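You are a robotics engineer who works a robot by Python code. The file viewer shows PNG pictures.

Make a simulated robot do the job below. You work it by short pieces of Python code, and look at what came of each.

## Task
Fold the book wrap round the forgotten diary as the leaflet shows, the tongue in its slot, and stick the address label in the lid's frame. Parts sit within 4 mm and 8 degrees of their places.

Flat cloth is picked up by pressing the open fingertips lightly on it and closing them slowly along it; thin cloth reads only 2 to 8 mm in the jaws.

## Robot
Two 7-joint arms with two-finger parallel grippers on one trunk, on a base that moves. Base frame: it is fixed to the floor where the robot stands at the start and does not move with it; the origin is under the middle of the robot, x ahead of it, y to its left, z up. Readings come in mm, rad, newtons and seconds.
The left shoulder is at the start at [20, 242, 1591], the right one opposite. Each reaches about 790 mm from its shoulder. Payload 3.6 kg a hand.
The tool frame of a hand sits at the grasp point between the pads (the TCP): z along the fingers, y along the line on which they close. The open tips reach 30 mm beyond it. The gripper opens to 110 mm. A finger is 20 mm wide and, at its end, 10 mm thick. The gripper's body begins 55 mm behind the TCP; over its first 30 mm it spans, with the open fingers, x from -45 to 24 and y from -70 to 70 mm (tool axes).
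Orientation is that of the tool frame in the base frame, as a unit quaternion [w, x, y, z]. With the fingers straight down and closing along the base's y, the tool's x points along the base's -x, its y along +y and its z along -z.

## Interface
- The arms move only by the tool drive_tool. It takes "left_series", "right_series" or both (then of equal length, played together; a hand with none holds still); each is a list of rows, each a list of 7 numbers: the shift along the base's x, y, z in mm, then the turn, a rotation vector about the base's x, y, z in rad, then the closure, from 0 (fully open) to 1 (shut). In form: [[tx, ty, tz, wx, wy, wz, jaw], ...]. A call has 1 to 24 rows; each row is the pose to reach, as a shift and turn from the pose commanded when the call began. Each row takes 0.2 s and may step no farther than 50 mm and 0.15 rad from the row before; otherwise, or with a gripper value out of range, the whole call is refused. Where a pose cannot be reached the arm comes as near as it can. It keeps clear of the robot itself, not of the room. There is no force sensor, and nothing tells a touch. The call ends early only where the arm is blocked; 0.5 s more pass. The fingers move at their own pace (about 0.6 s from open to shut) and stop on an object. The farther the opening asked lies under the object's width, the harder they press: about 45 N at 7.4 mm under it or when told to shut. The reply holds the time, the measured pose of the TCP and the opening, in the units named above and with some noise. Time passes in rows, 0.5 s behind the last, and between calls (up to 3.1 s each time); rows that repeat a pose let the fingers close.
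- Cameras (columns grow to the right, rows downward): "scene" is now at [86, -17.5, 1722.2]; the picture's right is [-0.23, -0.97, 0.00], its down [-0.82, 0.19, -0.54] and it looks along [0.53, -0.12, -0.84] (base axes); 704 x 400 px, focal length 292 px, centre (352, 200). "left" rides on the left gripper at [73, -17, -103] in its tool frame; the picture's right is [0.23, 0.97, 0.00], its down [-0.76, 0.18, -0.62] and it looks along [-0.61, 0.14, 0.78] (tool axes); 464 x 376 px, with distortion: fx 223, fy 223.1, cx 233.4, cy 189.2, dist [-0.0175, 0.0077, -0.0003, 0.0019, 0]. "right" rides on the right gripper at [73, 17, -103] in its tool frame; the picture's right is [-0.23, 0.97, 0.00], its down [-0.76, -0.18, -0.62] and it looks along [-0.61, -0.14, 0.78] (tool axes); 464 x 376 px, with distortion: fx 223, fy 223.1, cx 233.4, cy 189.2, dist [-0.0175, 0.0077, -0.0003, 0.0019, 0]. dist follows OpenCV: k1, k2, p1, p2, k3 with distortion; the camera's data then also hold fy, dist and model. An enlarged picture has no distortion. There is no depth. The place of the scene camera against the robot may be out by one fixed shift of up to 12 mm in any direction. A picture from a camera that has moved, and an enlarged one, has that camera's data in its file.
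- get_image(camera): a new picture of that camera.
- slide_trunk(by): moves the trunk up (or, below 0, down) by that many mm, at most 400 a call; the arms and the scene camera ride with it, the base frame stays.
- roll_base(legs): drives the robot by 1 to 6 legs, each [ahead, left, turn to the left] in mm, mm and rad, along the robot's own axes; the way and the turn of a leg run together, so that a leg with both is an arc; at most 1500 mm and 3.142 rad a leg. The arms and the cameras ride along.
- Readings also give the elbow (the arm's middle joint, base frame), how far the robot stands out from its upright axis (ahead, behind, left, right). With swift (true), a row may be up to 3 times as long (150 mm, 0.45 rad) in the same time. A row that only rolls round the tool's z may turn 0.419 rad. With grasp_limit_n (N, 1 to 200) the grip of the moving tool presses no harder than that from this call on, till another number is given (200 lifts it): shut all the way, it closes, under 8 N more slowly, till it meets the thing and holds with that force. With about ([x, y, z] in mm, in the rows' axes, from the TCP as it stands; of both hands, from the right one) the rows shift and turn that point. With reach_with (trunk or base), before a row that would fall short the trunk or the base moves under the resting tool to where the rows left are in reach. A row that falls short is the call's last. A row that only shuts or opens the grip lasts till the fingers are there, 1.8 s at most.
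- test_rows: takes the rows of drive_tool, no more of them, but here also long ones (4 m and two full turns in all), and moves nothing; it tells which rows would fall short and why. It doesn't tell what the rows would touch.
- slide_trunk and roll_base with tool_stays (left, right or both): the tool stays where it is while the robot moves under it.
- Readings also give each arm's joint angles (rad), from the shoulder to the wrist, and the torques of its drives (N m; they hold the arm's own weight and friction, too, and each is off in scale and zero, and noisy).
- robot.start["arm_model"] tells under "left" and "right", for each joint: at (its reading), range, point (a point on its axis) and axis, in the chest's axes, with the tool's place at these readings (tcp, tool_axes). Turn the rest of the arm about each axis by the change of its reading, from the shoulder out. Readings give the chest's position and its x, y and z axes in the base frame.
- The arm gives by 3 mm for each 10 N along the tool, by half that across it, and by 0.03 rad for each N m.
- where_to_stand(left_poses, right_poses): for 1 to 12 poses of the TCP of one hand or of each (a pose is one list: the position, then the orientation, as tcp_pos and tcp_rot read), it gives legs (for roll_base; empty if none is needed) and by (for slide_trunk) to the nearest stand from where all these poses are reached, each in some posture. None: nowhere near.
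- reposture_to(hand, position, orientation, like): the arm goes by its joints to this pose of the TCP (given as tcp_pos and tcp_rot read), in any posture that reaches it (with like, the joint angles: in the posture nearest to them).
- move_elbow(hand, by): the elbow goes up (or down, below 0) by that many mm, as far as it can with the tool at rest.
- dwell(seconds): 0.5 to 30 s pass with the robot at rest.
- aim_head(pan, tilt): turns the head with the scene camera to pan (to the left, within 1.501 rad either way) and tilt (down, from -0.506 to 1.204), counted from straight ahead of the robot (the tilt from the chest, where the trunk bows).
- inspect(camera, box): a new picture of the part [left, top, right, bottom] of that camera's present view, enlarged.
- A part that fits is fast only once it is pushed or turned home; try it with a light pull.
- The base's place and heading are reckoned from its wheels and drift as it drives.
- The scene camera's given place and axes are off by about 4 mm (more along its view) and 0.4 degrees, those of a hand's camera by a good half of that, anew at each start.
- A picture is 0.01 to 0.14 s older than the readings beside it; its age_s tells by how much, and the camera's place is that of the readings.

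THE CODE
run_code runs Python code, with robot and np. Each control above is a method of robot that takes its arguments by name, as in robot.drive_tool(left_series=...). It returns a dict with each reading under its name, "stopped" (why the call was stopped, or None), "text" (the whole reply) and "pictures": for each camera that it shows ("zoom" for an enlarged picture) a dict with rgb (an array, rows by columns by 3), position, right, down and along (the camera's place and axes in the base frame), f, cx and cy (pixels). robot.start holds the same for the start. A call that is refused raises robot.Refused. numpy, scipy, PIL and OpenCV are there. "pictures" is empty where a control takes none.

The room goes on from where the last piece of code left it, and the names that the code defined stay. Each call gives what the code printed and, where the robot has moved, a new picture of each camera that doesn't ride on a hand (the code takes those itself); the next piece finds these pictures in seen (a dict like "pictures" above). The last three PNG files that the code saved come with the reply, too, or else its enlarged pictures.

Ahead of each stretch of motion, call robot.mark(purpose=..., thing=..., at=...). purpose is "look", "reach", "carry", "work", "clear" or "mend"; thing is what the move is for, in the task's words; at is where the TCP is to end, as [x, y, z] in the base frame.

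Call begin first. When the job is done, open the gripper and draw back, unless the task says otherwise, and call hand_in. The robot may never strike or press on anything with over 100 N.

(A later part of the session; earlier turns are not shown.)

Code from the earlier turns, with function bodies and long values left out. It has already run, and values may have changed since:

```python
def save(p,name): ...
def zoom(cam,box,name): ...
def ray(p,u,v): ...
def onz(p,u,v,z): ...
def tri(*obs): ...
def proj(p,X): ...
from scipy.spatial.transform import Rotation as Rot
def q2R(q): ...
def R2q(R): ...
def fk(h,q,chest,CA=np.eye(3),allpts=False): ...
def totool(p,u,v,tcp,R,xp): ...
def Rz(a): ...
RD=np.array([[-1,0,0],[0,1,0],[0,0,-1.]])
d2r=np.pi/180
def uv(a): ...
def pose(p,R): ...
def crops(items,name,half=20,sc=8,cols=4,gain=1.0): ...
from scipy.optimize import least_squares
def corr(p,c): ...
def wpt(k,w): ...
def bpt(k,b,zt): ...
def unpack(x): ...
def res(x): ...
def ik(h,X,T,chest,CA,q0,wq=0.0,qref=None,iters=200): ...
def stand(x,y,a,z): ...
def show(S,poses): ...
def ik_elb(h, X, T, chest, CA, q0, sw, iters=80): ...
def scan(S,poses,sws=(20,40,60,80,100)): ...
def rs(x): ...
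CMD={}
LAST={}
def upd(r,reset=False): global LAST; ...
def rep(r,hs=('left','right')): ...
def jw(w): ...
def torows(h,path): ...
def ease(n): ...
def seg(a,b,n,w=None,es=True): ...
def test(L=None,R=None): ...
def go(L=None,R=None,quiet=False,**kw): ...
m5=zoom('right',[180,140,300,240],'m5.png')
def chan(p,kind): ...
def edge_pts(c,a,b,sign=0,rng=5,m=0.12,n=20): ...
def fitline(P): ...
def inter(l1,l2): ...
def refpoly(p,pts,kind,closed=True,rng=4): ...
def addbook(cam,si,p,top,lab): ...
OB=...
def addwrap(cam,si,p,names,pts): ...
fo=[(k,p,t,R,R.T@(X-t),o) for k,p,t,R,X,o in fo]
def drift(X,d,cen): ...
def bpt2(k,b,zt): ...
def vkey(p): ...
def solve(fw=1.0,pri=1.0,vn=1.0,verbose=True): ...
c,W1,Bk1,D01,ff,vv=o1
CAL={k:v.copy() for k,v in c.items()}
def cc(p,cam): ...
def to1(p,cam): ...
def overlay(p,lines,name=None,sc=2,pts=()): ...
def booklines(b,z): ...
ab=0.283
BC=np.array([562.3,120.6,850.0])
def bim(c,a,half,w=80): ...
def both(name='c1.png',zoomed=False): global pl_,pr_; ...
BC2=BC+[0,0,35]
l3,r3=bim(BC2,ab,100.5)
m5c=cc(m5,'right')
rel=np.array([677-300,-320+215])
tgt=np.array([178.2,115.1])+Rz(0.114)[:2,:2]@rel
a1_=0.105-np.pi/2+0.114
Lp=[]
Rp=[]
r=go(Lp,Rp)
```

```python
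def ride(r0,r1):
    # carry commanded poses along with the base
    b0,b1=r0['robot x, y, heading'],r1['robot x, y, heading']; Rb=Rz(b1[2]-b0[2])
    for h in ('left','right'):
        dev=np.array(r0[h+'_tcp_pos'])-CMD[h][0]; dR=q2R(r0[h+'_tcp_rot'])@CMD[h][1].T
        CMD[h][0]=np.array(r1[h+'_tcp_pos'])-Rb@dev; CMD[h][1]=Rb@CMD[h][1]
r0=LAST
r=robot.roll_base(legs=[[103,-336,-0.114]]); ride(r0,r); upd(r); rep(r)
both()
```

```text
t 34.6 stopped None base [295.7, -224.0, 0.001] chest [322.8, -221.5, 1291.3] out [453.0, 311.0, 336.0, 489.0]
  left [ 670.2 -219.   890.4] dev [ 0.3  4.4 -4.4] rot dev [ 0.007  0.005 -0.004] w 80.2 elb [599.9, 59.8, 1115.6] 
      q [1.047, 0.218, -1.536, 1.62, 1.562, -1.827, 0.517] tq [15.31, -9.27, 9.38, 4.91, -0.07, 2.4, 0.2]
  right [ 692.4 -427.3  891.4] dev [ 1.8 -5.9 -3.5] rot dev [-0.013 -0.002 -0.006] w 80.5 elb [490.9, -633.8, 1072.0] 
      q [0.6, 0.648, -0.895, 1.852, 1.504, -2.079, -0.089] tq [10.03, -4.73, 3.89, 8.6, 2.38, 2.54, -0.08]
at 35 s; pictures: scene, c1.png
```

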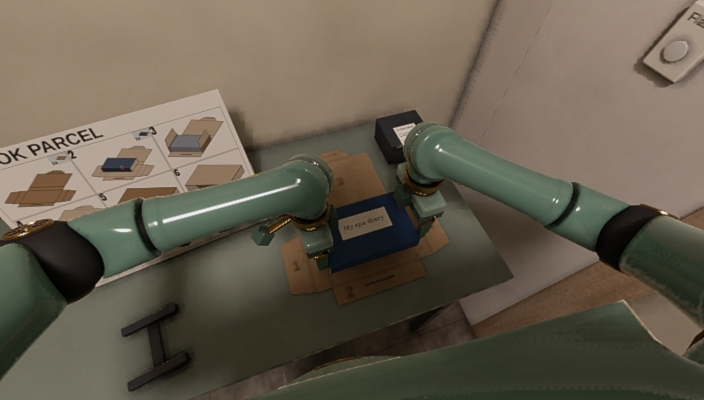

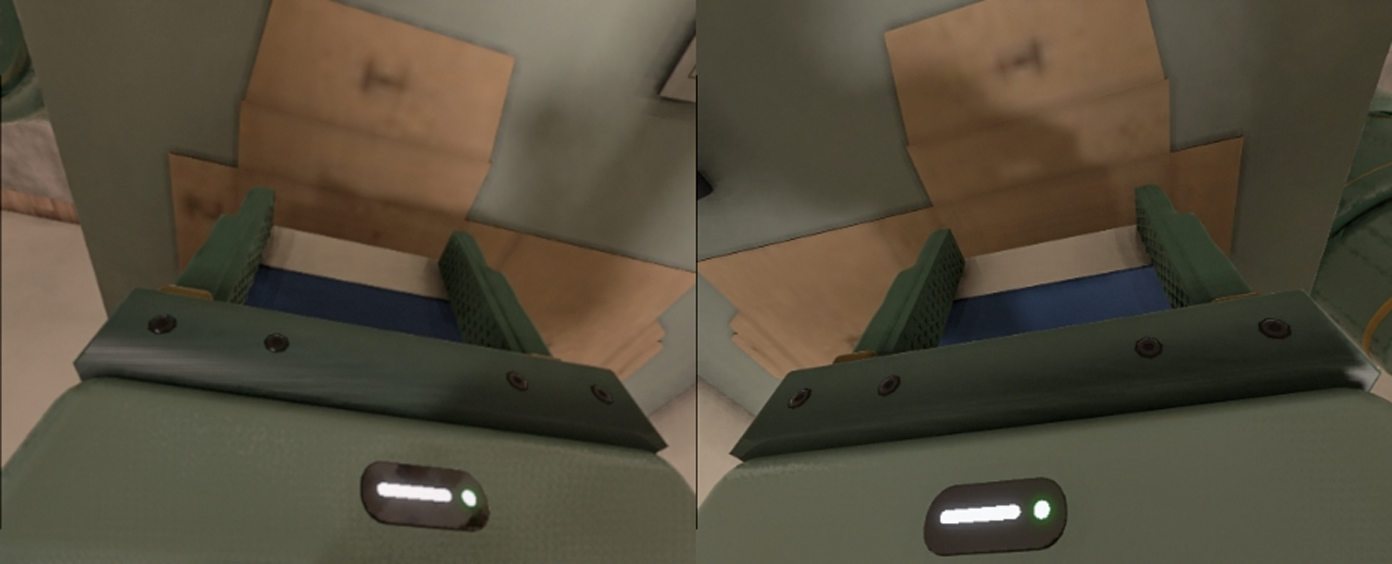

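```python
S3=r
b1=zoom('left',[100,0,360,200],'b1.png')
b2=zoom('right',[110,0,380,200],'b2.png')
b3=zoom('scene',[275,180,455,310],'b3.png')
b4=pl_;b5=pr_
```

```text
at 35 s; pictures: b1.png, b2.png, b3.png
```

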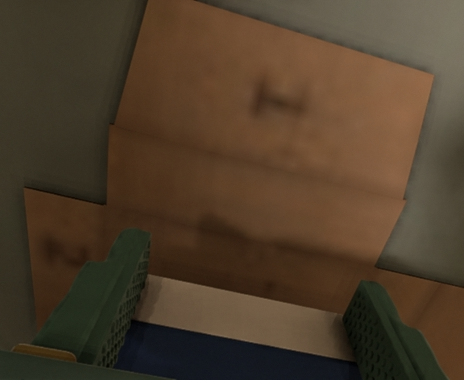

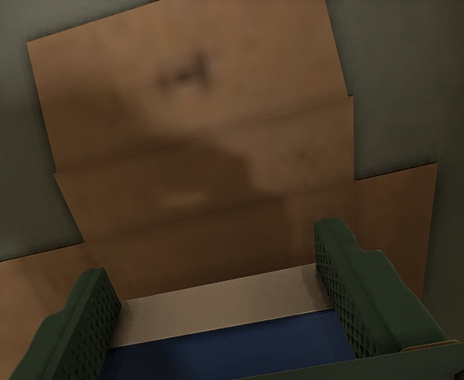

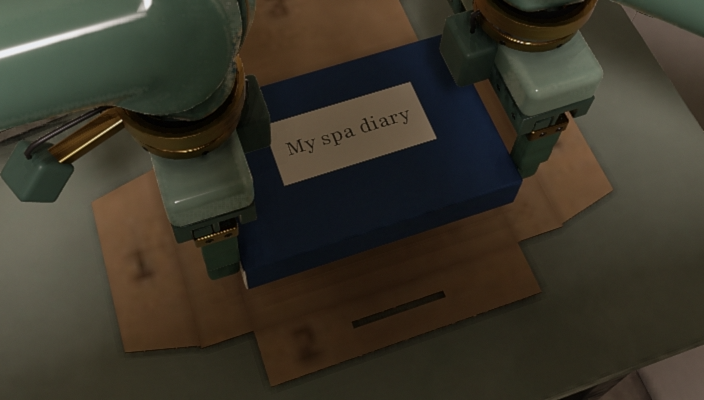

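```python
n0=len(OB)
addwrap('left',2,b1,[None,'flapLF',None],[(200,3),(434,74),(404,197)])
addwrap('left',2,b1,[None,'sideLF','baseFL',None],[(380,194),(406,200),(376,266),(462,286)]); OB.pop(-2)
addwrap('left',2,b1,[None,'baseNL','frontL',None],[(108,127),(106,204),(24,187),(36,325)])
addwrap('right',2,b2,[None,'flapRF',None],[(160,2),(27,42),(56,170)])
addwrap('right',2,b2,[None,'baseFR',None],[(54,175),(84,242),(2,261)])
addwrap('right',2,b2,[None,'baseNR','frontR',None],[(353,98),(355,180),(437,163),(421,298)])
addwrap('scene',2,b3,[None,'flapLF','flapLN',None],[(150,171),(92,203),(126,352),(200,346)])
addwrap('scene',2,b3,[None,'baseNL','frontL','frontR','baseNR',None],[(203,347),(254,329),(272,386),(541,293),(518,242),(562,227)])
addwrap('scene',2,b3,[None,'flapRN',None],[(564,223),(613,189),(574,122)])
addwrap('left',2,b4,[None,'lidFL',None],[(315,148),(463,181),(437,213)]); OB.pop()
print(len(OB)-n0)
lab=refpoly(b3,[(284,186),(437,138),(411,82),(268,122)],'red')
print(lab)
crops([(p,*o,n_) for c,si,p,n_,o in OB if si==2]+[(b3,*x) for x in lab]+[(b3,244,274),(b3,248,289),(b3,522,180),(b3,516,201)],'c1.png',half=10,sc=7,cols=8)
```

```text
15
[array([282.00934871, 186.13380856]), array([436.56931697, 138.10311853]), array([409.80502311,  81.20648636]), array([266.36450676, 123.87458994])]
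at 35 s; pictures: c1.png
```

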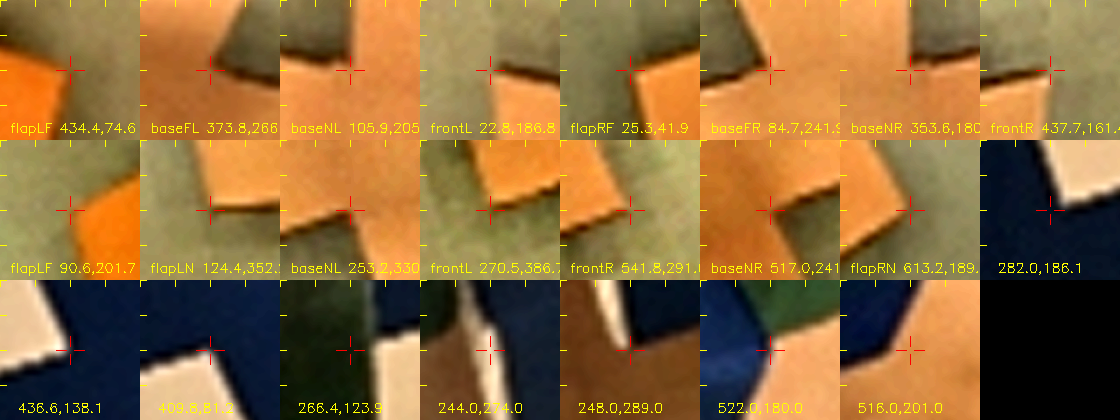

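```python
OB2=[('scene',b3,'lNR',(283.3,185.8)),('scene',b3,'lFR',(436.6,138.1)),('scene',b3,'lFL',(409.8,81.2)),('scene',b3,'bNR',(247.5,288.7)),('scene',b3,'tFR',(522,180))]
LN2=[]
for cam,p,e,a,b,kind in [('left',b1,('tNR','tNL'),(137,322),(352,362),'red'),('left',b1,('bNR','bNL'),(152,276),(342,314),'blue'),('right',b2,('tFR','tFL'),(110,348),(333,308),'red'),('right',b2,('bFR','bFL'),(124,301),(315,264),'blue')]:
    m_,d_=fitline(edge_pts(chan(p,kind),a,b,0,3))
    for t in (-80,80): LN2.append((cam,p,e,m_+t*d_))
for cam,p,e,a,b,kind in [('scene',b3,('bNR','bFR'),(252,287),(512,203),'blue'),('scene',b3,('tNL','tFL'),(260,86),(440,36),'blue')]:
    m_,d_=fitline(edge_pts(chan(p,kind),a,b,0,3))
    for t in (-70,70): LN2.append((cam,p,e,m_+t*d_))
def ptline(p,A,B,o):
    a,b=proj(p,A),proj(p,B); d=(b-a)/np.linalg.norm(b-a); return (o-a)@np.array([d[1],-d[0]])
def book6(k,b,P6):
    X=bpt2(k,[0,0,0,*b[3:]],0); return Rz(P6[3])@Rot.from_rotvec([P6[4],P6[5],0]).as_matrix()@X+P6[:3]
def solve2(vn=1.0):
    keys=sorted({vkey(o[2]) for o in OB}); nv=len(keys)
    def unpack(x): return {'scene':x[0:6],'left':x[6:12],'right':x[12:18]},x[18:29],x[29:40],x[40:43],x[43:46],x[46:50],x[50:56],x[56:].reshape(nv,6)
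    def res(x):
        c,w,b,d,f,w2,P6,v=unpack(x); r=[]; cache={}
        def cam(k,p,usev=True):
            kk=(id(p),usev)
            if kk not in cache: cache[kk]=corr(p,c[k]+(v[keys.index(vkey(p))] if usev else 0))
            return cache[kk]
        for k,p,t,R,X,o in fo: r.append((proj(cam(k,p,k=='scene'),t+R@(X+np.array([np.sign(X[0])*f[0],np.sign(X[1])*f[1],f[2]])))-o)/2.0)
        for k,si,p,n,o in OB:
            X=bpt2(n,b,w[3]-1.5+b[10]) if (len(n)==3) else wpt(n,w if si<2 else [*w2,*w[4:]])
            if si==0: X=drift(X,d,np.array([0,0,0.]))
            r.append((proj(cam(k,p),X)-o)/0.8)
        for k,p,n,o in OB2: r.append((proj(cam(k,p),book6(n,b,P6))-o)/0.8)
        r.append([ptline(cam(k,p),book6(e[0],b,P6),book6(e[1],b,P6),o)/1.0 for k,p,e,o in LN2])
        r+= [[(w2[3]-w[3])/1.0],c['scene'][:3]/7,c['scene'][3:]/0.007,c['left'][:3]/2.7,c['left'][3:]/0.0045,c['right'][:3]/2.7,c['right'][3:]/0.0045,d/[5,5,0.01],f/[.5,.5,1],(v/np.array([.5,.5,.5,.002,.002,.002])/vn).ravel()]
        return np.concatenate(r)
    x0=np.concatenate([CAL['scene'],CAL['left'],CAL['right'],W1,Bk1,D01,np.zeros(3),W1[:4],[681,-323,857,-1.466,0,0],np.zeros(6*nv)])
    s=least_squares(res,x0,x_scale='jac'); out=unpack(s.x); sd=unpack(np.sqrt(np.diag(np.linalg.inv(s.jac.T@s.jac))))
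    for a,b in list(zip(out,sd))[:-1]:
        if isinstance(a,dict):
            for k in a: print(k,a[k].round(4),b[k].round(4))
        else: print(a.round(3),'\n   +-',b.round(3))
    for k,v in zip(keys,out[-1]): print(np.array(k),v.round(4))
    print('cost',s.cost,len(s.fun)); n=24+2*len(OB)
    print(s.fun[n-30:n+10+len(LN2)].round(1))
    return out
o3=solve2()
```

```text
scene [-8.3446 -0.0005  2.1425 -0.0014  0.0048 -0.0026] [1.2468 1.1701 0.9969 0.0018 0.0018 0.0015]
left [-6.2233  2.9206 -2.7525  0.0001 -0.0007 -0.0067] [0.3982 0.6746 0.8902 0.0023 0.0019 0.0016]
right [2.2462 1.6038 1.5351 0.0037 0.0004 0.0004] [0.3746 0.6398 0.8625 0.0018 0.0017 0.0014]
[ 677.157 -320.064    0.105  802.071   71.864  100.112  136.952  186.439   57.881  111.071  261.575] 
   +- [0.734 0.708 0.002 1.284 0.141 0.162 0.268 0.273 0.152 0.225 0.515]
[561.98  120.461   0.284 188.078 123.461  32.424 106.648  46.814   0.114   8.251  14.963] 
   +- [0.599 0.574 0.002 0.321 0.248 0.319 0.284 0.245 0.167 0.16  0.635]
[-4.522 -0.307 -0.005] 
   +- [0.8   1.156 0.002]
[-0.248  0.804  0.47 ] 
   +- [0.148 0.211 0.884]
[ 679.689 -328.732    0.1    802.207] 
   +- [0.51  0.486 0.002 1.119]
[ 680.306 -324.932  856.002   -1.471   -0.006   -0.007] 
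   +- [0.639 0.583 1.12  0.004 0.007 0.005]
[  86.   -17.5 1722.2] [-0.241  -0.0487 -0.1283  0.0002 -0.0008  0.    ]
[ 261.2  104.6 1722.1] [ 0.0582 -0.058   0.2145  0.0008  0.0001  0.0004]
[ 274.9  362.3 1247. ] [-0.0408  0.0768  0.0201 -0.0004  0.0003 -0.0011]
[ 337.4 -378.4 1245. ] [ 0.1054  0.0374 -0.0887 -0.0001  0.0012  0.0001]
[ 377.7   46.6 1312.3] [-0.0835 -0.2425 -0.0722  0.0013 -0.0006  0.0002]
[ 415.1 -239.6 1421.5] [ 0.1402  0.1067 -0.0753 -0.0012  0.0011 -0.0006]
[ 550.9 -225.  1245.5] [-0.0107 -0.248   0.0266  0.0013 -0.0007  0.0004]
[ 644.7 -148.6  994.5] [ 0.0964 -0.2502  0.2294  0.0004  0.0006 -0.0006]
[ 681.  -502.2  996.2] [-0.0824  0.2081 -0.212  -0.0003 -0.0009  0.001 ]
[ 755.5  156.6 1311.7] [-0.2437  0.0396 -0.2907  0.0001 -0.0004 -0.0016]
cost 36.61079648693645 361
[-0.2 -0.  -0.1 -0.2  0.1 -0.3  0.4  0.4 -0.1 -0.3 -0.3  0.   0.3 -0.5  0.   1.1 -0.1  0.4  0.1  0.1 -0.4  0.4  0.4 -0.1 -0.6  0.1  0.5 -0.5  0.1  0.   0.9
 -0.4 -0.3 -0.1 -0.1  0.2 -0.4  0.3  0.6  0.6  0.1 -0.2  0.2 -0.4 -0.1 -0.3 -0.   0.4 -0.4 -0.4 -0.  -0.3]
at 35 s; pictures: none, as the robot has not moved
```

```python
c,W1,Bk1,D01,ff,w2,P6,vv=o3; CAL={k:v.copy() for k,v in c.items()}
WP=np.array([*w2,*W1[4:]])
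robot.mark(purpose='carry',thing='diary',at=[680,-329,837])
def sh(a,d,j=None): return (a[0]+np.array(d,float),a[1],a[2] if j is None else j)
d1=np.array([-0.3,-3.8,-45]); d2=np.array([-0.3,-3.8,-54.5])
Lp=seg(CMD['left'],sh(CMD['left'],d1),4)+seg(sh(CMD['left'],d1),sh(CMD['left'],d2),3)
Rp=seg(CMD['right'],sh(CMD['right'],d1),4)+seg(sh(CMD['right'],d1),sh(CMD['right'],d2),3)
r=go(Lp,Rp)
c3=zoom('scene',[275,190,455,320],'c3.png')
both(zoomed=[110,0,370,210])
```

```text
t 36.2 stopped None base [295.7, -223.9, 0.001] chest [322.9, -221.6, 1291.1] out [452.0, 311.0, 325.0, 479.0]
  left [ 669.8 -222.4  836.6] dev [ 0.2  4.8 -3.7] rot dev [ 0.007  0.002 -0.008] w 80.2 elb [584.0, 43.0, 1089.9] 
      q [0.955, 0.173, -1.553, 1.466, 1.419, -1.698, 0.387] tq [14.39, -9.02, 8.36, 5.22, 0.09, 2.5, 0.22]
  right [ 690.3 -431.8  838.2] dev [ 0.  -6.6 -2.2] rot dev [-0.013 -0.002 -0.01 ] w 80.5 elb [475.0, -619.6, 1053.5] 
      q [0.524, 0.606, -0.897, 1.716, 1.319, -1.894, -0.26] tq [8.05, -5.28, 2.65, 8.88, 2.58, 2.17, -0.23]
at 36 s; pictures: scene, c3.png, c1.png
```

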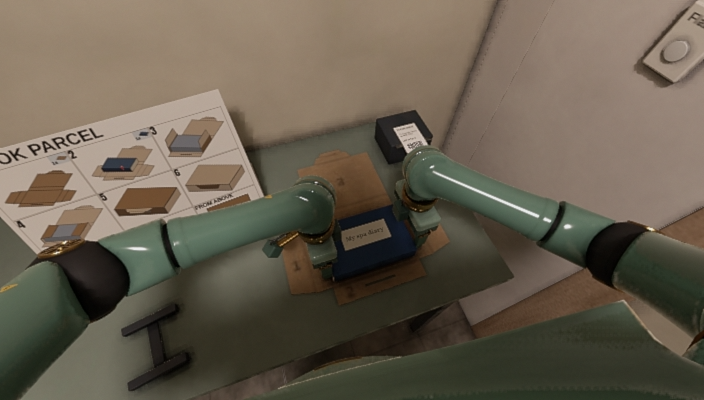

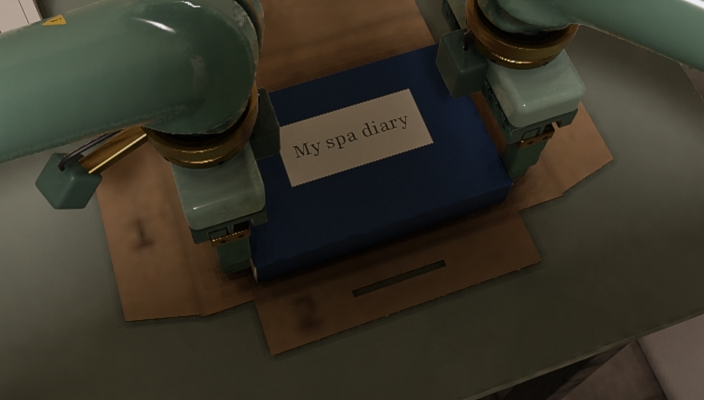

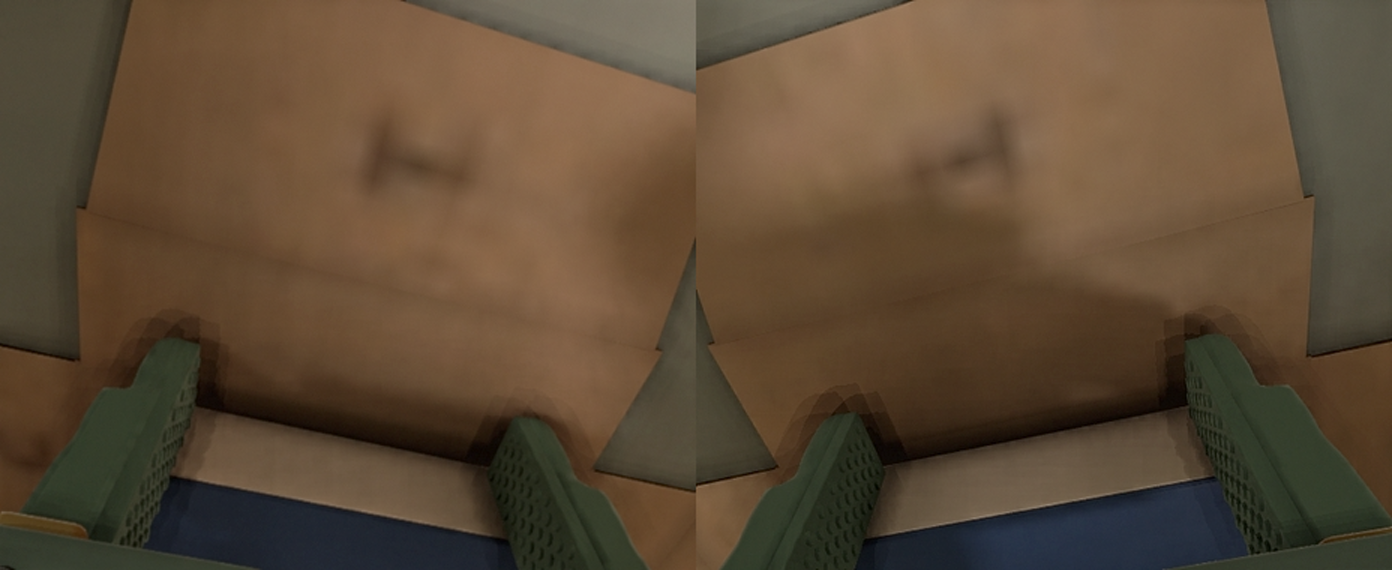

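```python
WC=np.array([679.7,-328.7,0]); aw=0.100
def W(u,v,z): return WC+u*uv(aw)+v*uv(aw+np.pi/2)+np.array([0,0,z])
def toW(X): d=np.array(X)-WC; return np.array([d@uv(aw),d@uv(aw+np.pi/2),d[2]])
RLs=Rz(aw-np.pi/2)@RD; RRs=Rz(aw+np.pi/2)@RD
robot.mark(purpose='clear',thing='diary',at=[680,-329,845])
def sym(v,z,w=80,u=0): return (W(u,v,z),RLs,jw(w)),(W(u,-v,z),RRs,jw(w))
def sympath(wps):
    Lp=[];Rp=[]; l0,r0=CMD['left'],CMD['right']
    for wp in wps:
        l,r_=sym(*wp[1:]); Lp+=seg(l0,l,wp[0]);Rp+=seg(r0,r_,wp[0]); l0,r0=l,r_
    return Lp,Rp
Lp,Rp=sympath([(2,112,840),(3,190,846),(2,202.5,838),(3,202.5,830.5)])
robot.mark(purpose='reach',thing='side flaps of the book wrap',at=list(W(0,-202,831)))
r=go(Lp,Rp)
def wrep(r=None):
    r=r or LAST
    for h in ('left','right'): print(h,'in wrap frame',toW(r[h+'_tcp_pos']).round(1),'cmd',toW(CMD[h][0]).round(1))
wrep()
c4=zoom('scene',[275,190,455,320],'c3.png')
both(zoomed=[130,70,350,240])
```

```text
t 38.5 stopped None base [295.7, -223.9, 0.001] chest [321.6, -222.4, 1290.6] out [461.0, 311.0, 416.0, 525.0]
  left [ 658.2 -127.3  829.7] dev [-1.3 -0.1 -0.8] rot dev [-0.003 -0.    -0.001] w 80.1 elb [561.6, 135.1, 1096.6] 
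      q [0.916, 0.464, -1.546, 1.691, 1.372, -1.63, 0.311] tq [11.58, -0.13, 5.15, 3.09, 0.18, -0.01, -0.03]
  right [ 699.4 -529.4  830.2] dev [-0.5  0.8 -0.3] rot dev [-0.001 -0.001  0.002] w 80.1 elb [451.6, -667.0, 1080.0] 
      q [0.463, 0.777, -0.777, 1.637, 1.354, -1.723, -0.562] tq [9.08, 7.05, 5.48, 4.0, -0.14, -0.06, 0.08]
left in wrap frame [ -1.3 202.5 829.7] cmd [ -0.  202.5 830.5]
right in wrap frame [  -0.4 -201.7  830.2] cmd [   0.  -202.5  830.5]
at 39 s; pictures: scene, c3.png, c1.png
```

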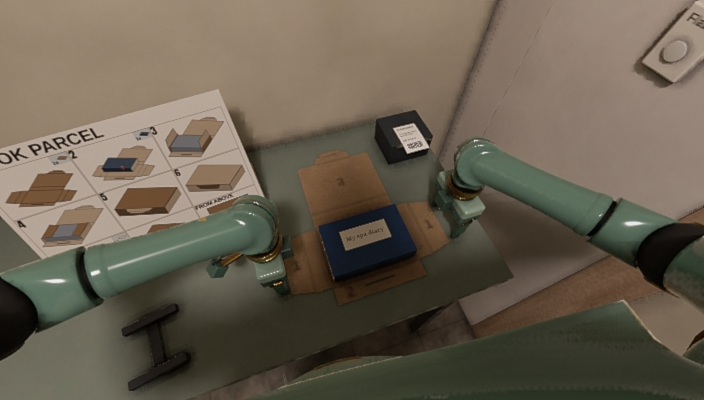

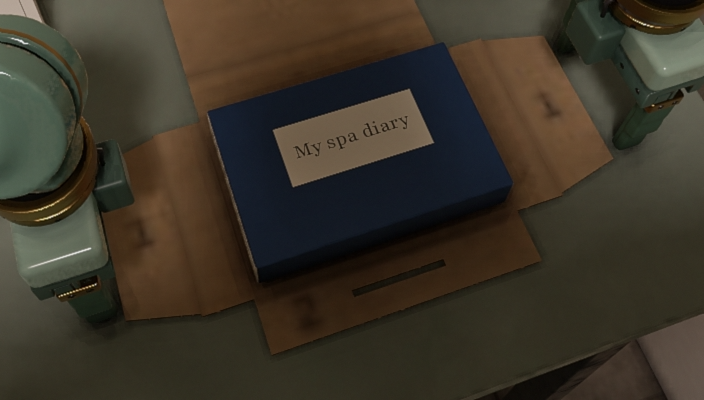

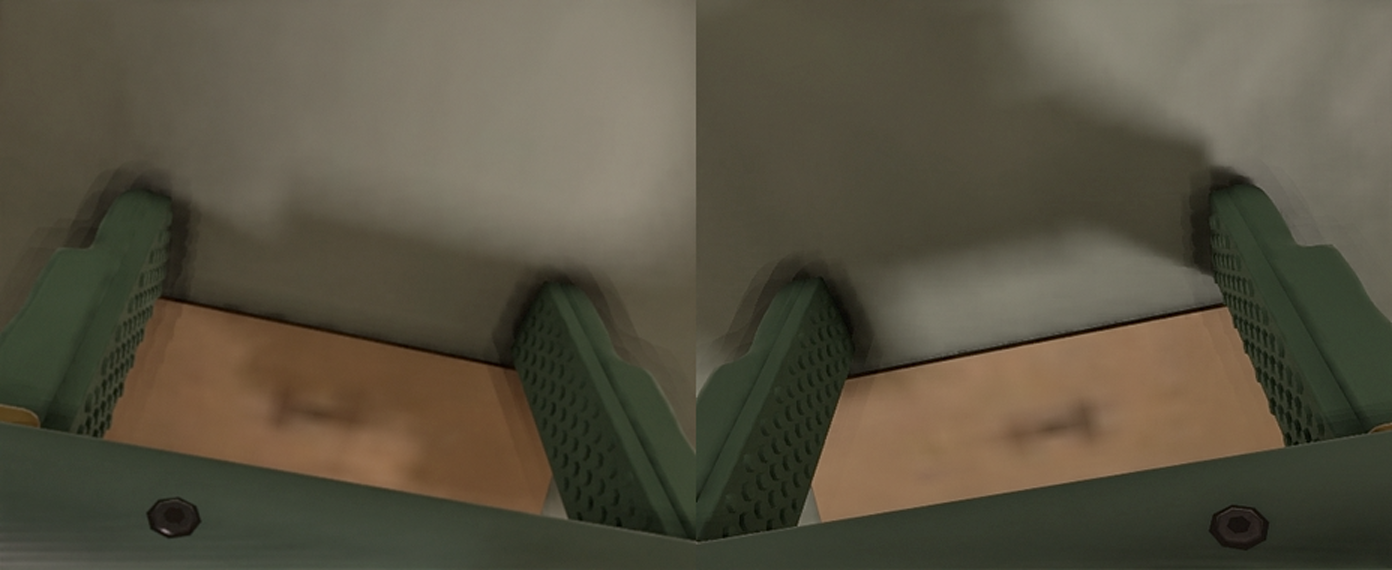

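```python
robot.mark(purpose='work',thing='side flaps of the book wrap',at=list(W(0,-110,850)))
Lp,Rp=sympath([(1,201,829.3),(3,194,829.3)])
r=go(Lp,Rp); wrep()
both(zoomed=[130,70,350,240])
```

```text
t 39.7 stopped None base [295.7, -223.9, 0.001] chest [321.1, -221.9, 1290.6] out [460.0, 311.0, 410.0, 521.0]
  left [ 659.4 -132.8  829.5] dev [-0.9  2.9  0.2] rot dev [ 0.007 -0.001  0.   ] w 80.2 elb [563.0, 131.1, 1097.1] 
      q [0.92, 0.443, -1.548, 1.676, 1.377, -1.644, 0.323] tq [11.45, -5.7, 5.58, 3.13, 0.1, 1.89, -0.06]
  right [ 698.4 -523.2  829.5] dev [-0.7 -1.5  0.2] rot dev [-0.008 -0.     0.   ] w 80.0 elb [455.7, -664.8, 1077.3] 
      q [0.466, 0.764, -0.785, 1.642, 1.347, -1.737, -0.539] tq [7.94, 2.32, 3.37, 4.3, 0.99, 0.83, 0.08]
left in wrap frame [ -0.6 196.9 829.5] cmd [ -0.  194.  829.3]
right in wrap frame [  -0.8 -195.4  829.5] cmd [   0.  -194.   829.3]
at 40 s; pictures: scene, c1.png
```

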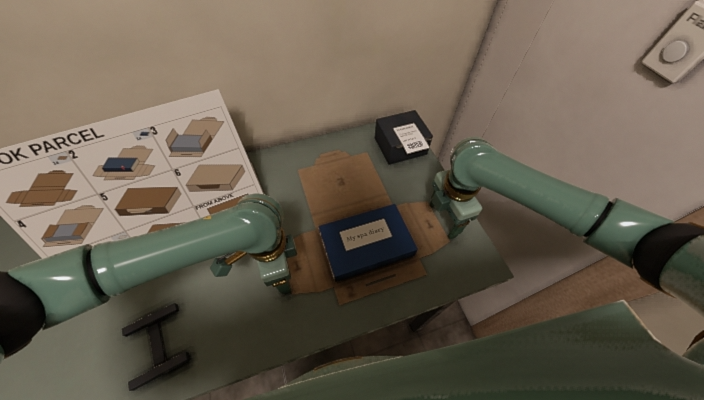

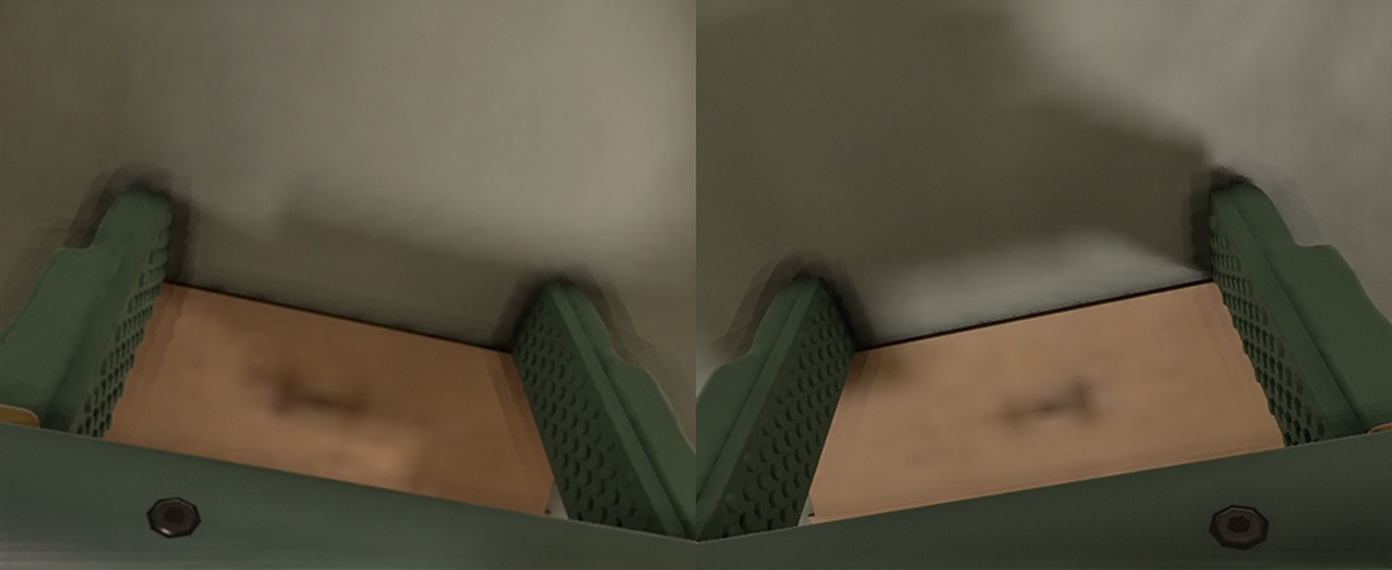

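```python
wps=[]
for h_ in (2,5,9,13,17,21):
    d_=49.5-np.sqrt(49.5**2-h_**2); wps.append((1,194-d_-0.04*h_,830+h_))
Lp,Rp=sympath(wps)
r=go(Lp,Rp); wrep()
c4=zoom('scene',[275,190,455,320],'c3.png')
both(zoomed=[130,70,350,240])
```

```text
t 41.4 stopped None base [295.7, -223.9, 0.001] chest [321.4, -222.3, 1290.6] out [461.0, 311.0, 408.0, 527.0]
  left [ 660.3 -137.2  849.4] dev [-0.6  4.  -1.6] rot dev [ 0.014 -0.002  0.002] w 80.1 elb [569.7, 127.6, 1104.9] 
      q [0.956, 0.443, -1.548, 1.723, 1.429, -1.703, 0.382] tq [12.21, -5.78, 6.68, 5.07, 0.48, 1.98, -0.1]
  right [ 699.3 -521.   849.7] dev [ 0.8 -4.8 -1.3] rot dev [-0.018  0.     0.002] w 80.2 elb [459.2, -670.8, 1081.0] 
      q [0.492, 0.785, -0.791, 1.703, 1.396, -1.806, -0.473] tq [9.43, 0.53, 4.57, 6.37, 1.7, 1.98, 0.1]
left in wrap frame [ -0.2 192.5 849.4] cmd [  0.  188.5 851. ]
right in wrap frame [   0.3 -193.3  849.7] cmd [  -0.  -188.5  851. ]
at 42 s; pictures: scene, c3.png, c1.png
```

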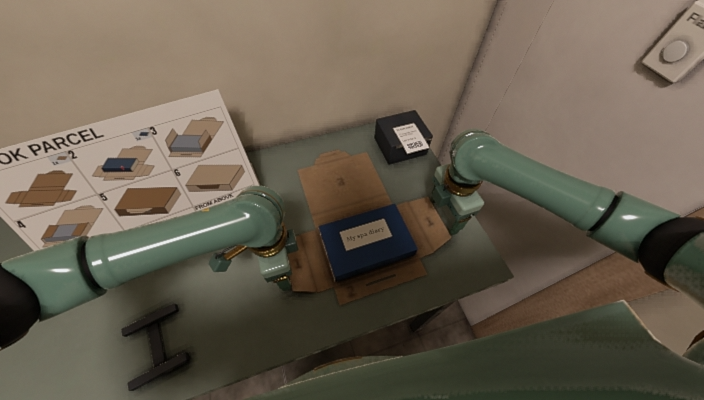

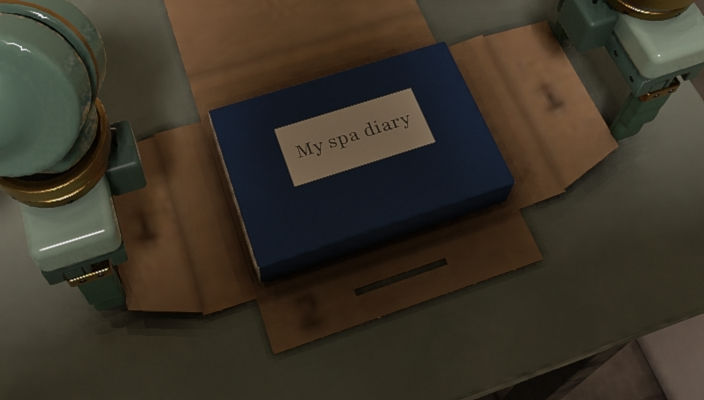

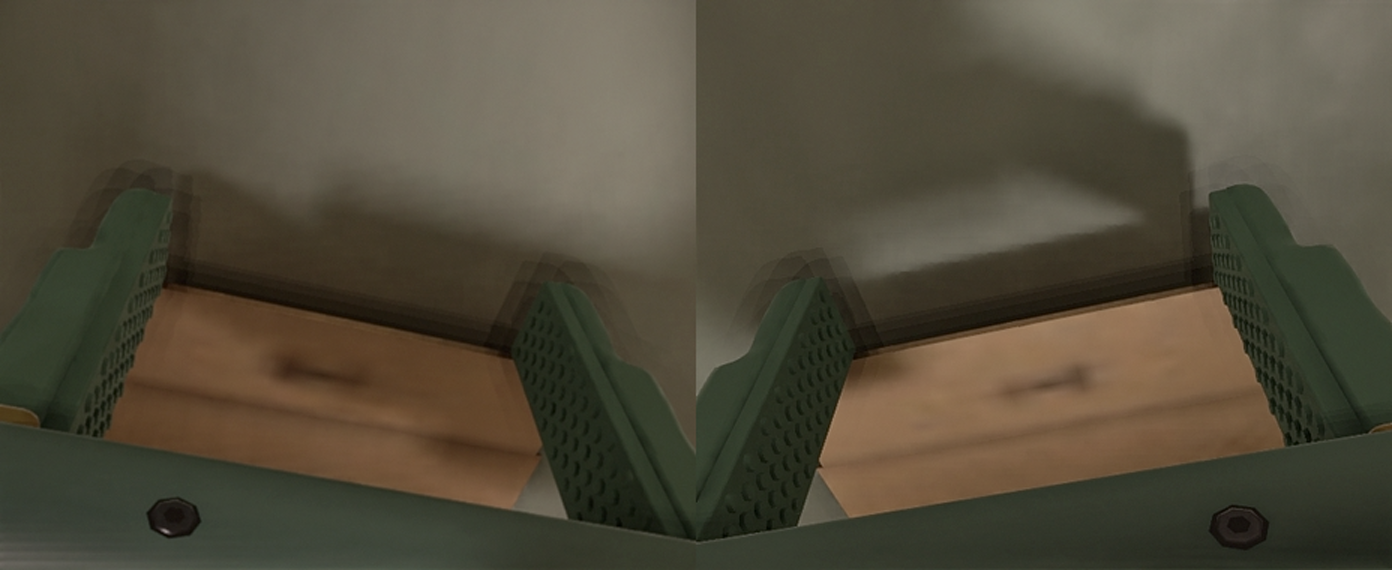

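```python
wps=[]
for al,rad in ((18,81.3),(24,81.6),(31,81.8),(38,81.8),(45,81.8),(52,81.8),(58,81.8)):
    wps.append((1,110.1+rad*np.cos(al*d2r),830+rad*np.sin(al*d2r)))
wps+=[(1,155,890),(1,155,875),(1,153,862)]
Lp,Rp=sympath(wps)
r=go(Lp,Rp); wrep()
c4=zoom('scene',[275,190,455,320],'c3.png')
both(zoomed=[130,70,350,240])
```

```text
t 44.3 stopped None base [295.7, -223.9, 0.001] chest [322.1, -222.5, 1290.5] out [455.0, 311.0, 376.0, 515.0]
  left [ 664.4 -175.5  859.7] dev [-0.   1.  -2.3] rot dev [0.    0.    0.002] w 80.1 elb [582.5, 97.0, 1105.1] 
      q [0.984, 0.342, -1.552, 1.67, 1.463, -1.73, 0.428] tq [11.71, -1.09, 5.27, 3.37, 0.11, 0.32, -0.13]
  right [ 693.1 -479.8  860.5] dev [-1.9  1.1 -1.5] rot dev [-0.004  0.001  0.   ] w 80.2 elb [466.6, -658.1, 1077.3] 
      q [0.524, 0.74, -0.845, 1.768, 1.412, -1.869, -0.339] tq [8.37, 5.39, 5.01, 4.21, 0.27, 0.13, 0.02]
left in wrap frame [  0.1 154.  859.7] cmd [  0. 153. 862.]
right in wrap frame [  -1.8 -151.7  860.5] cmd [  -0. -153.  862.]
at 44 s; pictures: scene, c3.png, c1.png
```

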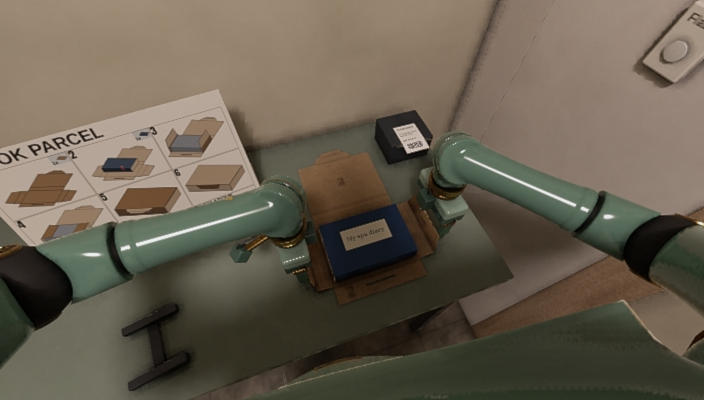

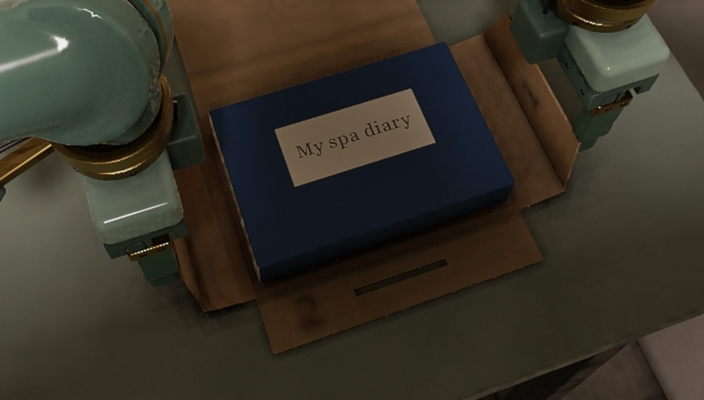

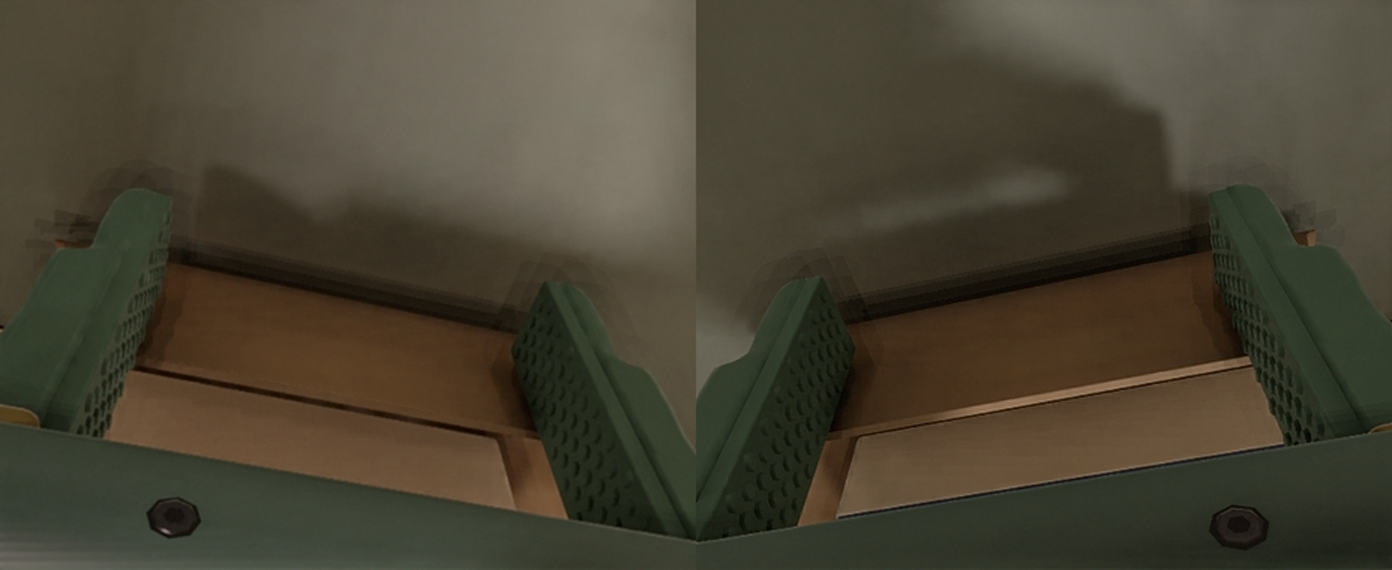

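```python
ZM=801.0
G=dict(hu=71.9,hv=100.1,sw=36.85,fl=49.5,fu=57.9,fw=39.2,bw=40.8,lid=148.9,lip=22.0,ton=12.2)
def chain(lens,angs):
    pts=[np.zeros(2)];a=0
    for l,t in zip(lens,angs):
        a+=t*d2r; pts.append(pts[-1]+l*np.array([np.cos(a),np.sin(a)]))
    return pts
def wrapmodel(A,off=(0,0,0,0)):
    # A: L1,L2,R1,R2,F,B,Lid,Lip,Ton (deg)
    def Wp(u,v,h):
        ca,sa=np.cos(off[2]),np.sin(off[2]); return W(off[0]+ca*u-sa*v,off[1]+sa*u+ca*v,ZM+off[3]+h)
    M={}; hu,hv=G['hu'],G['hv']
    for s_,n_,a in ((1,'L',A[0:2]),(-1,'R',A[2:4])):
        c_=chain([G['sw'],G['fl']],a)
        for su,m_ in ((1,'F'),(-1,'N')):
            M['base'+m_+n_]=Wp(su*hu,s_*hv,0); M['side'+n_+m_]=Wp(su*(hu-.3),s_*(hv+c_[1][0]),c_[1][1]); M['fl0'+n_+m_]=Wp(su*(hu-2),s_*(hv+c_[1][0]),c_[1][1]); M['flap'+n_+m_]=Wp(su*G['fu'],s_*(hv+c_[2][0]),c_[2][1])
        f_=chain([1],[A[4]])[1]
        M['front'+n_]=Wp(-hu-G['fw']*f_[0],s_*(hv-.5),G['fw']*f_[1]); M['slot0'+n_]=Wp(-hu-15.5*f_[0],s_*34.1,15.5*f_[1]); M['slot1'+n_]=Wp(-hu-19.7*f_[0],s_*34.1,19.7*f_[1])
        c_=chain([G['bw'],G['lid'],G['lip'],G['ton']],A[5:9])
        for nm,i,w_ in (('back',1,hv),('lidF',2,hv-.5),('lip0',2,53.6),('lip1',3,42),('ton0',3,31.7),('ton2',4,26.3)): M[nm+n_]=Wp(hu+c_[i][0],s_*w_,c_[i][1])
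        t_=c_[3]+(c_[4]-c_[3])*0.42; M['ton1'+n_]=Wp(hu+t_[0],s_*31.7,t_[1])
    return M
POLY=[['baseNL','baseFL','baseFR','baseNR','baseNL'],['baseNL','sideLN','sideLF','baseFL'],['baseNR','sideRN','sideRF','baseFR'],['fl0LN','flapLN','flapLF','fl0LF'],['fl0RN','flapRN','flapRF','fl0RF'],['baseNL','frontL','frontR','baseNR'],['slot0L','slot1L','slot1R','slot0R','slot0L'],['baseFL','backL','backR','baseFR'],['backL','lidFL','lidFR','backR'],['lip0L','lip1L','lip1R','lip0R'],['ton0L','ton1L','ton2L','ton2R','ton1R','ton0R']]
def wlines(A,off=(0,0,0,0),which=None):
    M=wrapmodel(A,off); return [[M[k] for k in pl] for i,pl in enumerate(POLY) if which is None or i in which]
def fitA(obs,A0,free,off0=(0,0,0,0),freeoff=(),lines=()):
    def un(x):
        A=np.array(A0,float);off=np.array(off0,float); A[list(free)]=x[:len(free)]; off[list(freeoff)]=x[len(free):]; return A,off
    def res(x):
        M=wrapmodel(*un(x)); return np.concatenate([proj(p,M[n_])-o for p,n_,o in obs]+[[ptline(p,M[e[0]],M[e[1]],np.array(o)) for p,e,o in lines]])
    s=least_squares(res,np.concatenate([np.array(A0,float)[list(free)],np.array(off0,float)[list(freeoff)]]),x_scale='jac'); A,off=un(s.x); print('A',A.round(1),'off',off.round(3),'res',s.fun.round(1)); return A,off
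p=cc(c4,'scene')
A,off=fitA([(p,'frontL',(275,353)),(p,'frontR',(542,259)),(p,'baseNR',(521,208)),(p,'sideRN',(566,189)),(p,'flapRN',(580,143)),(p,'sideRF',(484,33)),(p,'sideLN',(204,311)),(p,'baseNL',(256,299))],[10,70,10,70,0,0,0,0,0],[0,2,3],freeoff=(0,1,2))
overlay(p,wlines(A,off),'c1.png')
```

```text
A [12.3 70.  10.9 74.1  0.   0.   0.   0.   0. ] off [ 2.279 -1.753  0.001  0.   ] res [-0.6  0.3  1.5 -0.1 -1.4  0.9  0.2  0.7 -0.2 -0.6 -0.6  0.   0.6  0.2  0.5 -1.3]
at 44 s; pictures: c1.png
```

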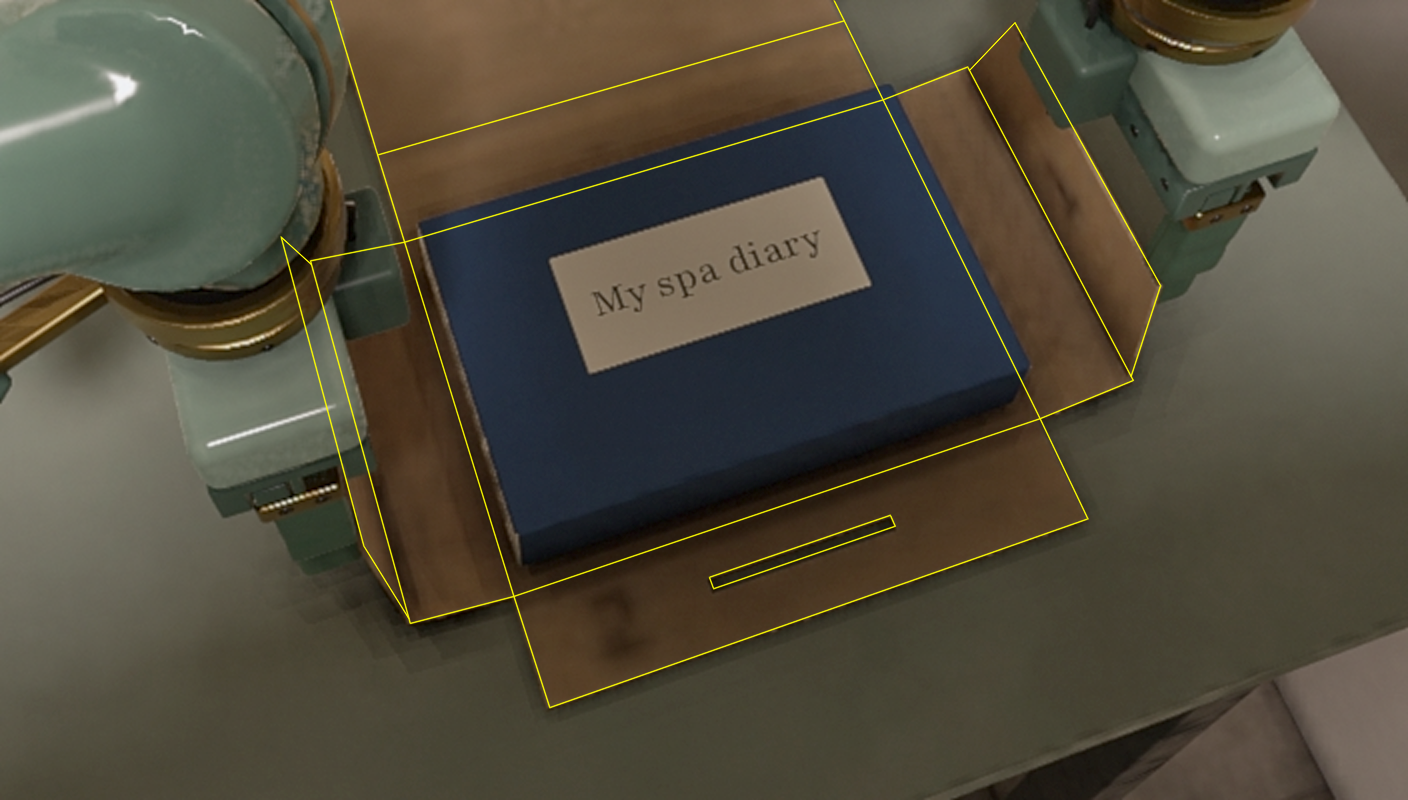

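```python
WC=W(1.0,-0.7,0)
wps=[(1,152,850),(1,151,838),(1,149.5,831.5),(1,146,831.5)]
for al in (8,17,27,37,47,57,66):
    wps.append((1,110.9+36.85*np.cos(al*d2r)-1.6,831.5+36.85*np.sin(al*d2r)*0.93))
wps+=[(1,118,863),(1,111,863),(1,106.5,863)]
Lp,Rp=sympath(wps)
r=go(Lp,Rp); wrep()
c4=zoom('scene',[275,190,455,320],'c3.png')
both(zoomed=[130,70,350,240])
```

```text
t 47.5 stopped None base [295.7, -223.9, 0.001] chest [321.5, -220.9, 1289.7] out [453.0, 311.0, 330.0, 488.0]
  left [ 670.5 -221.9  862. ] dev [ 0.4  1.4 -1. ] rot dev [0.003 0.    0.   ] w 80.1 elb [592.0, 53.3, 1106.5] 
      q [0.998, 0.192, -1.552, 1.534, 1.48, -1.749, 0.445] tq [13.53, -4.83, 6.29, 3.53, 0.22, 0.62, -0.03]
  right [ 691.7 -435.9  861.1] dev [ 0.3 -0.6 -1.9] rot dev [-0.006 -0.     0.   ] w 80.2 elb [480.4, -632.7, 1067.3] 
      q [0.55, 0.642, -0.887, 1.778, 1.403, -1.958, -0.213] tq [9.42, 1.2, 4.57, 5.23, 0.45, 0.53, 0.09]
left in wrap frame [  0.5 107.9 862. ] cmd [  0.  106.5 863. ]
right in wrap frame [   0.2 -107.2  861.1] cmd [  -0.  -106.5  863. ]
at 48 s; pictures: scene, c3.png, c1.png
```

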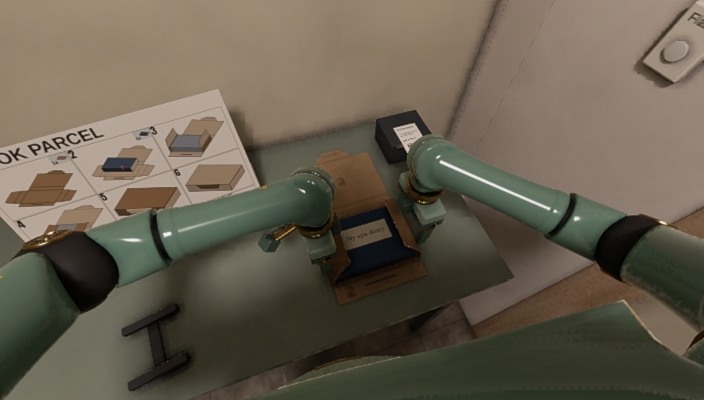

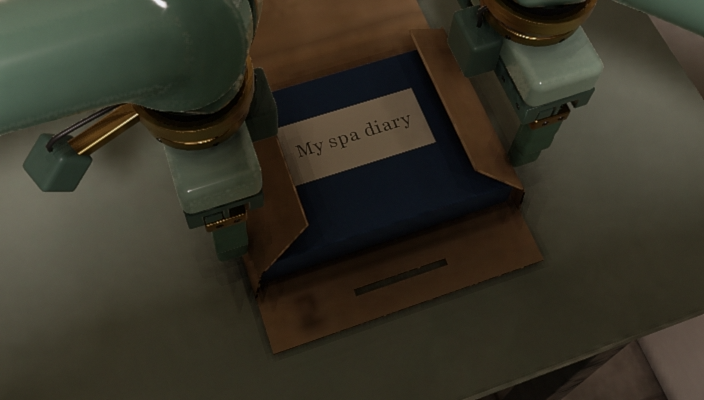

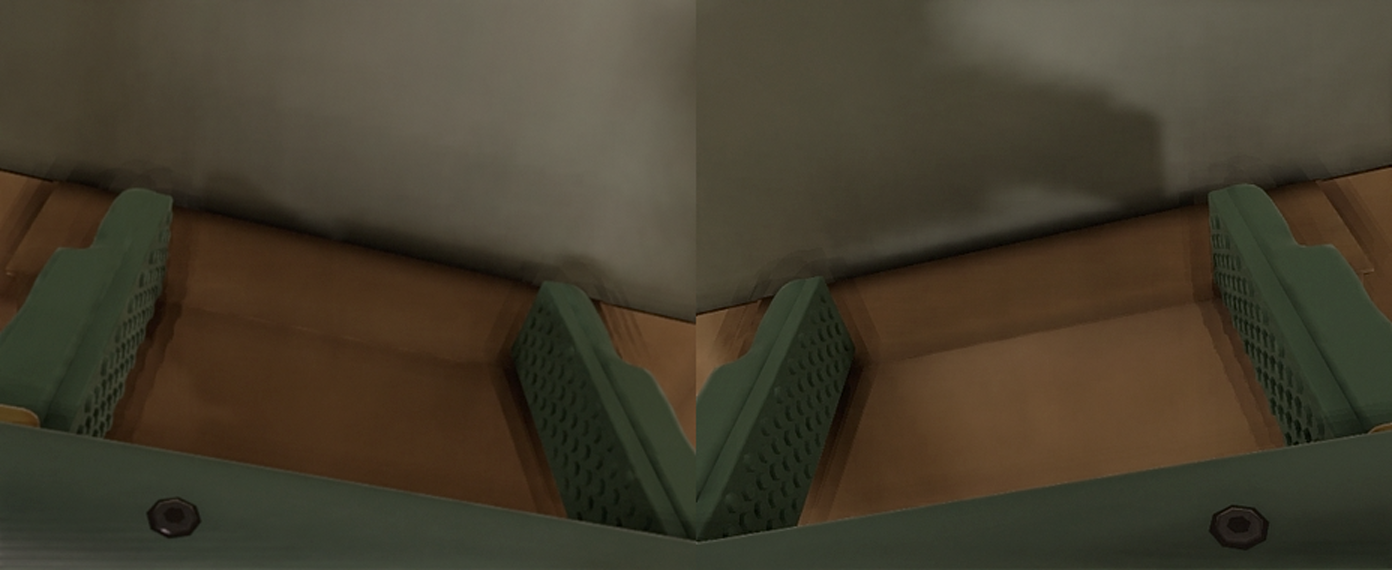

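```python
p=cc(c4,'scene')
A,off=fitA([(p,'frontL',(275,353)),(p,'frontR',(542,259)),(p,'sideRN',(524,190)),(p,'flapRN',(475,171)),(p,'flapRF',(411,31)),(p,'flapLN',(307,227)),(p,'sideLN',(260,283))],[95,50,95,50,0,0,0,0,0],[0,1,2,3],freeoff=(0,1,2))
overlay(p,wlines(A,off),'c1.png')
```

```text
A [95.9 43.9 95.8 42.1  0.   0.   0.   0.   0. ] off [ 0.455 -0.166  0.005  0.   ] res [-0.5  2.1  1.5  0.5  0.9  0.9  0.9 -1.  -2.1 -0.3  0.1 -0.6 -0.9 -2.1]
at 48 s; pictures: c1.png
```

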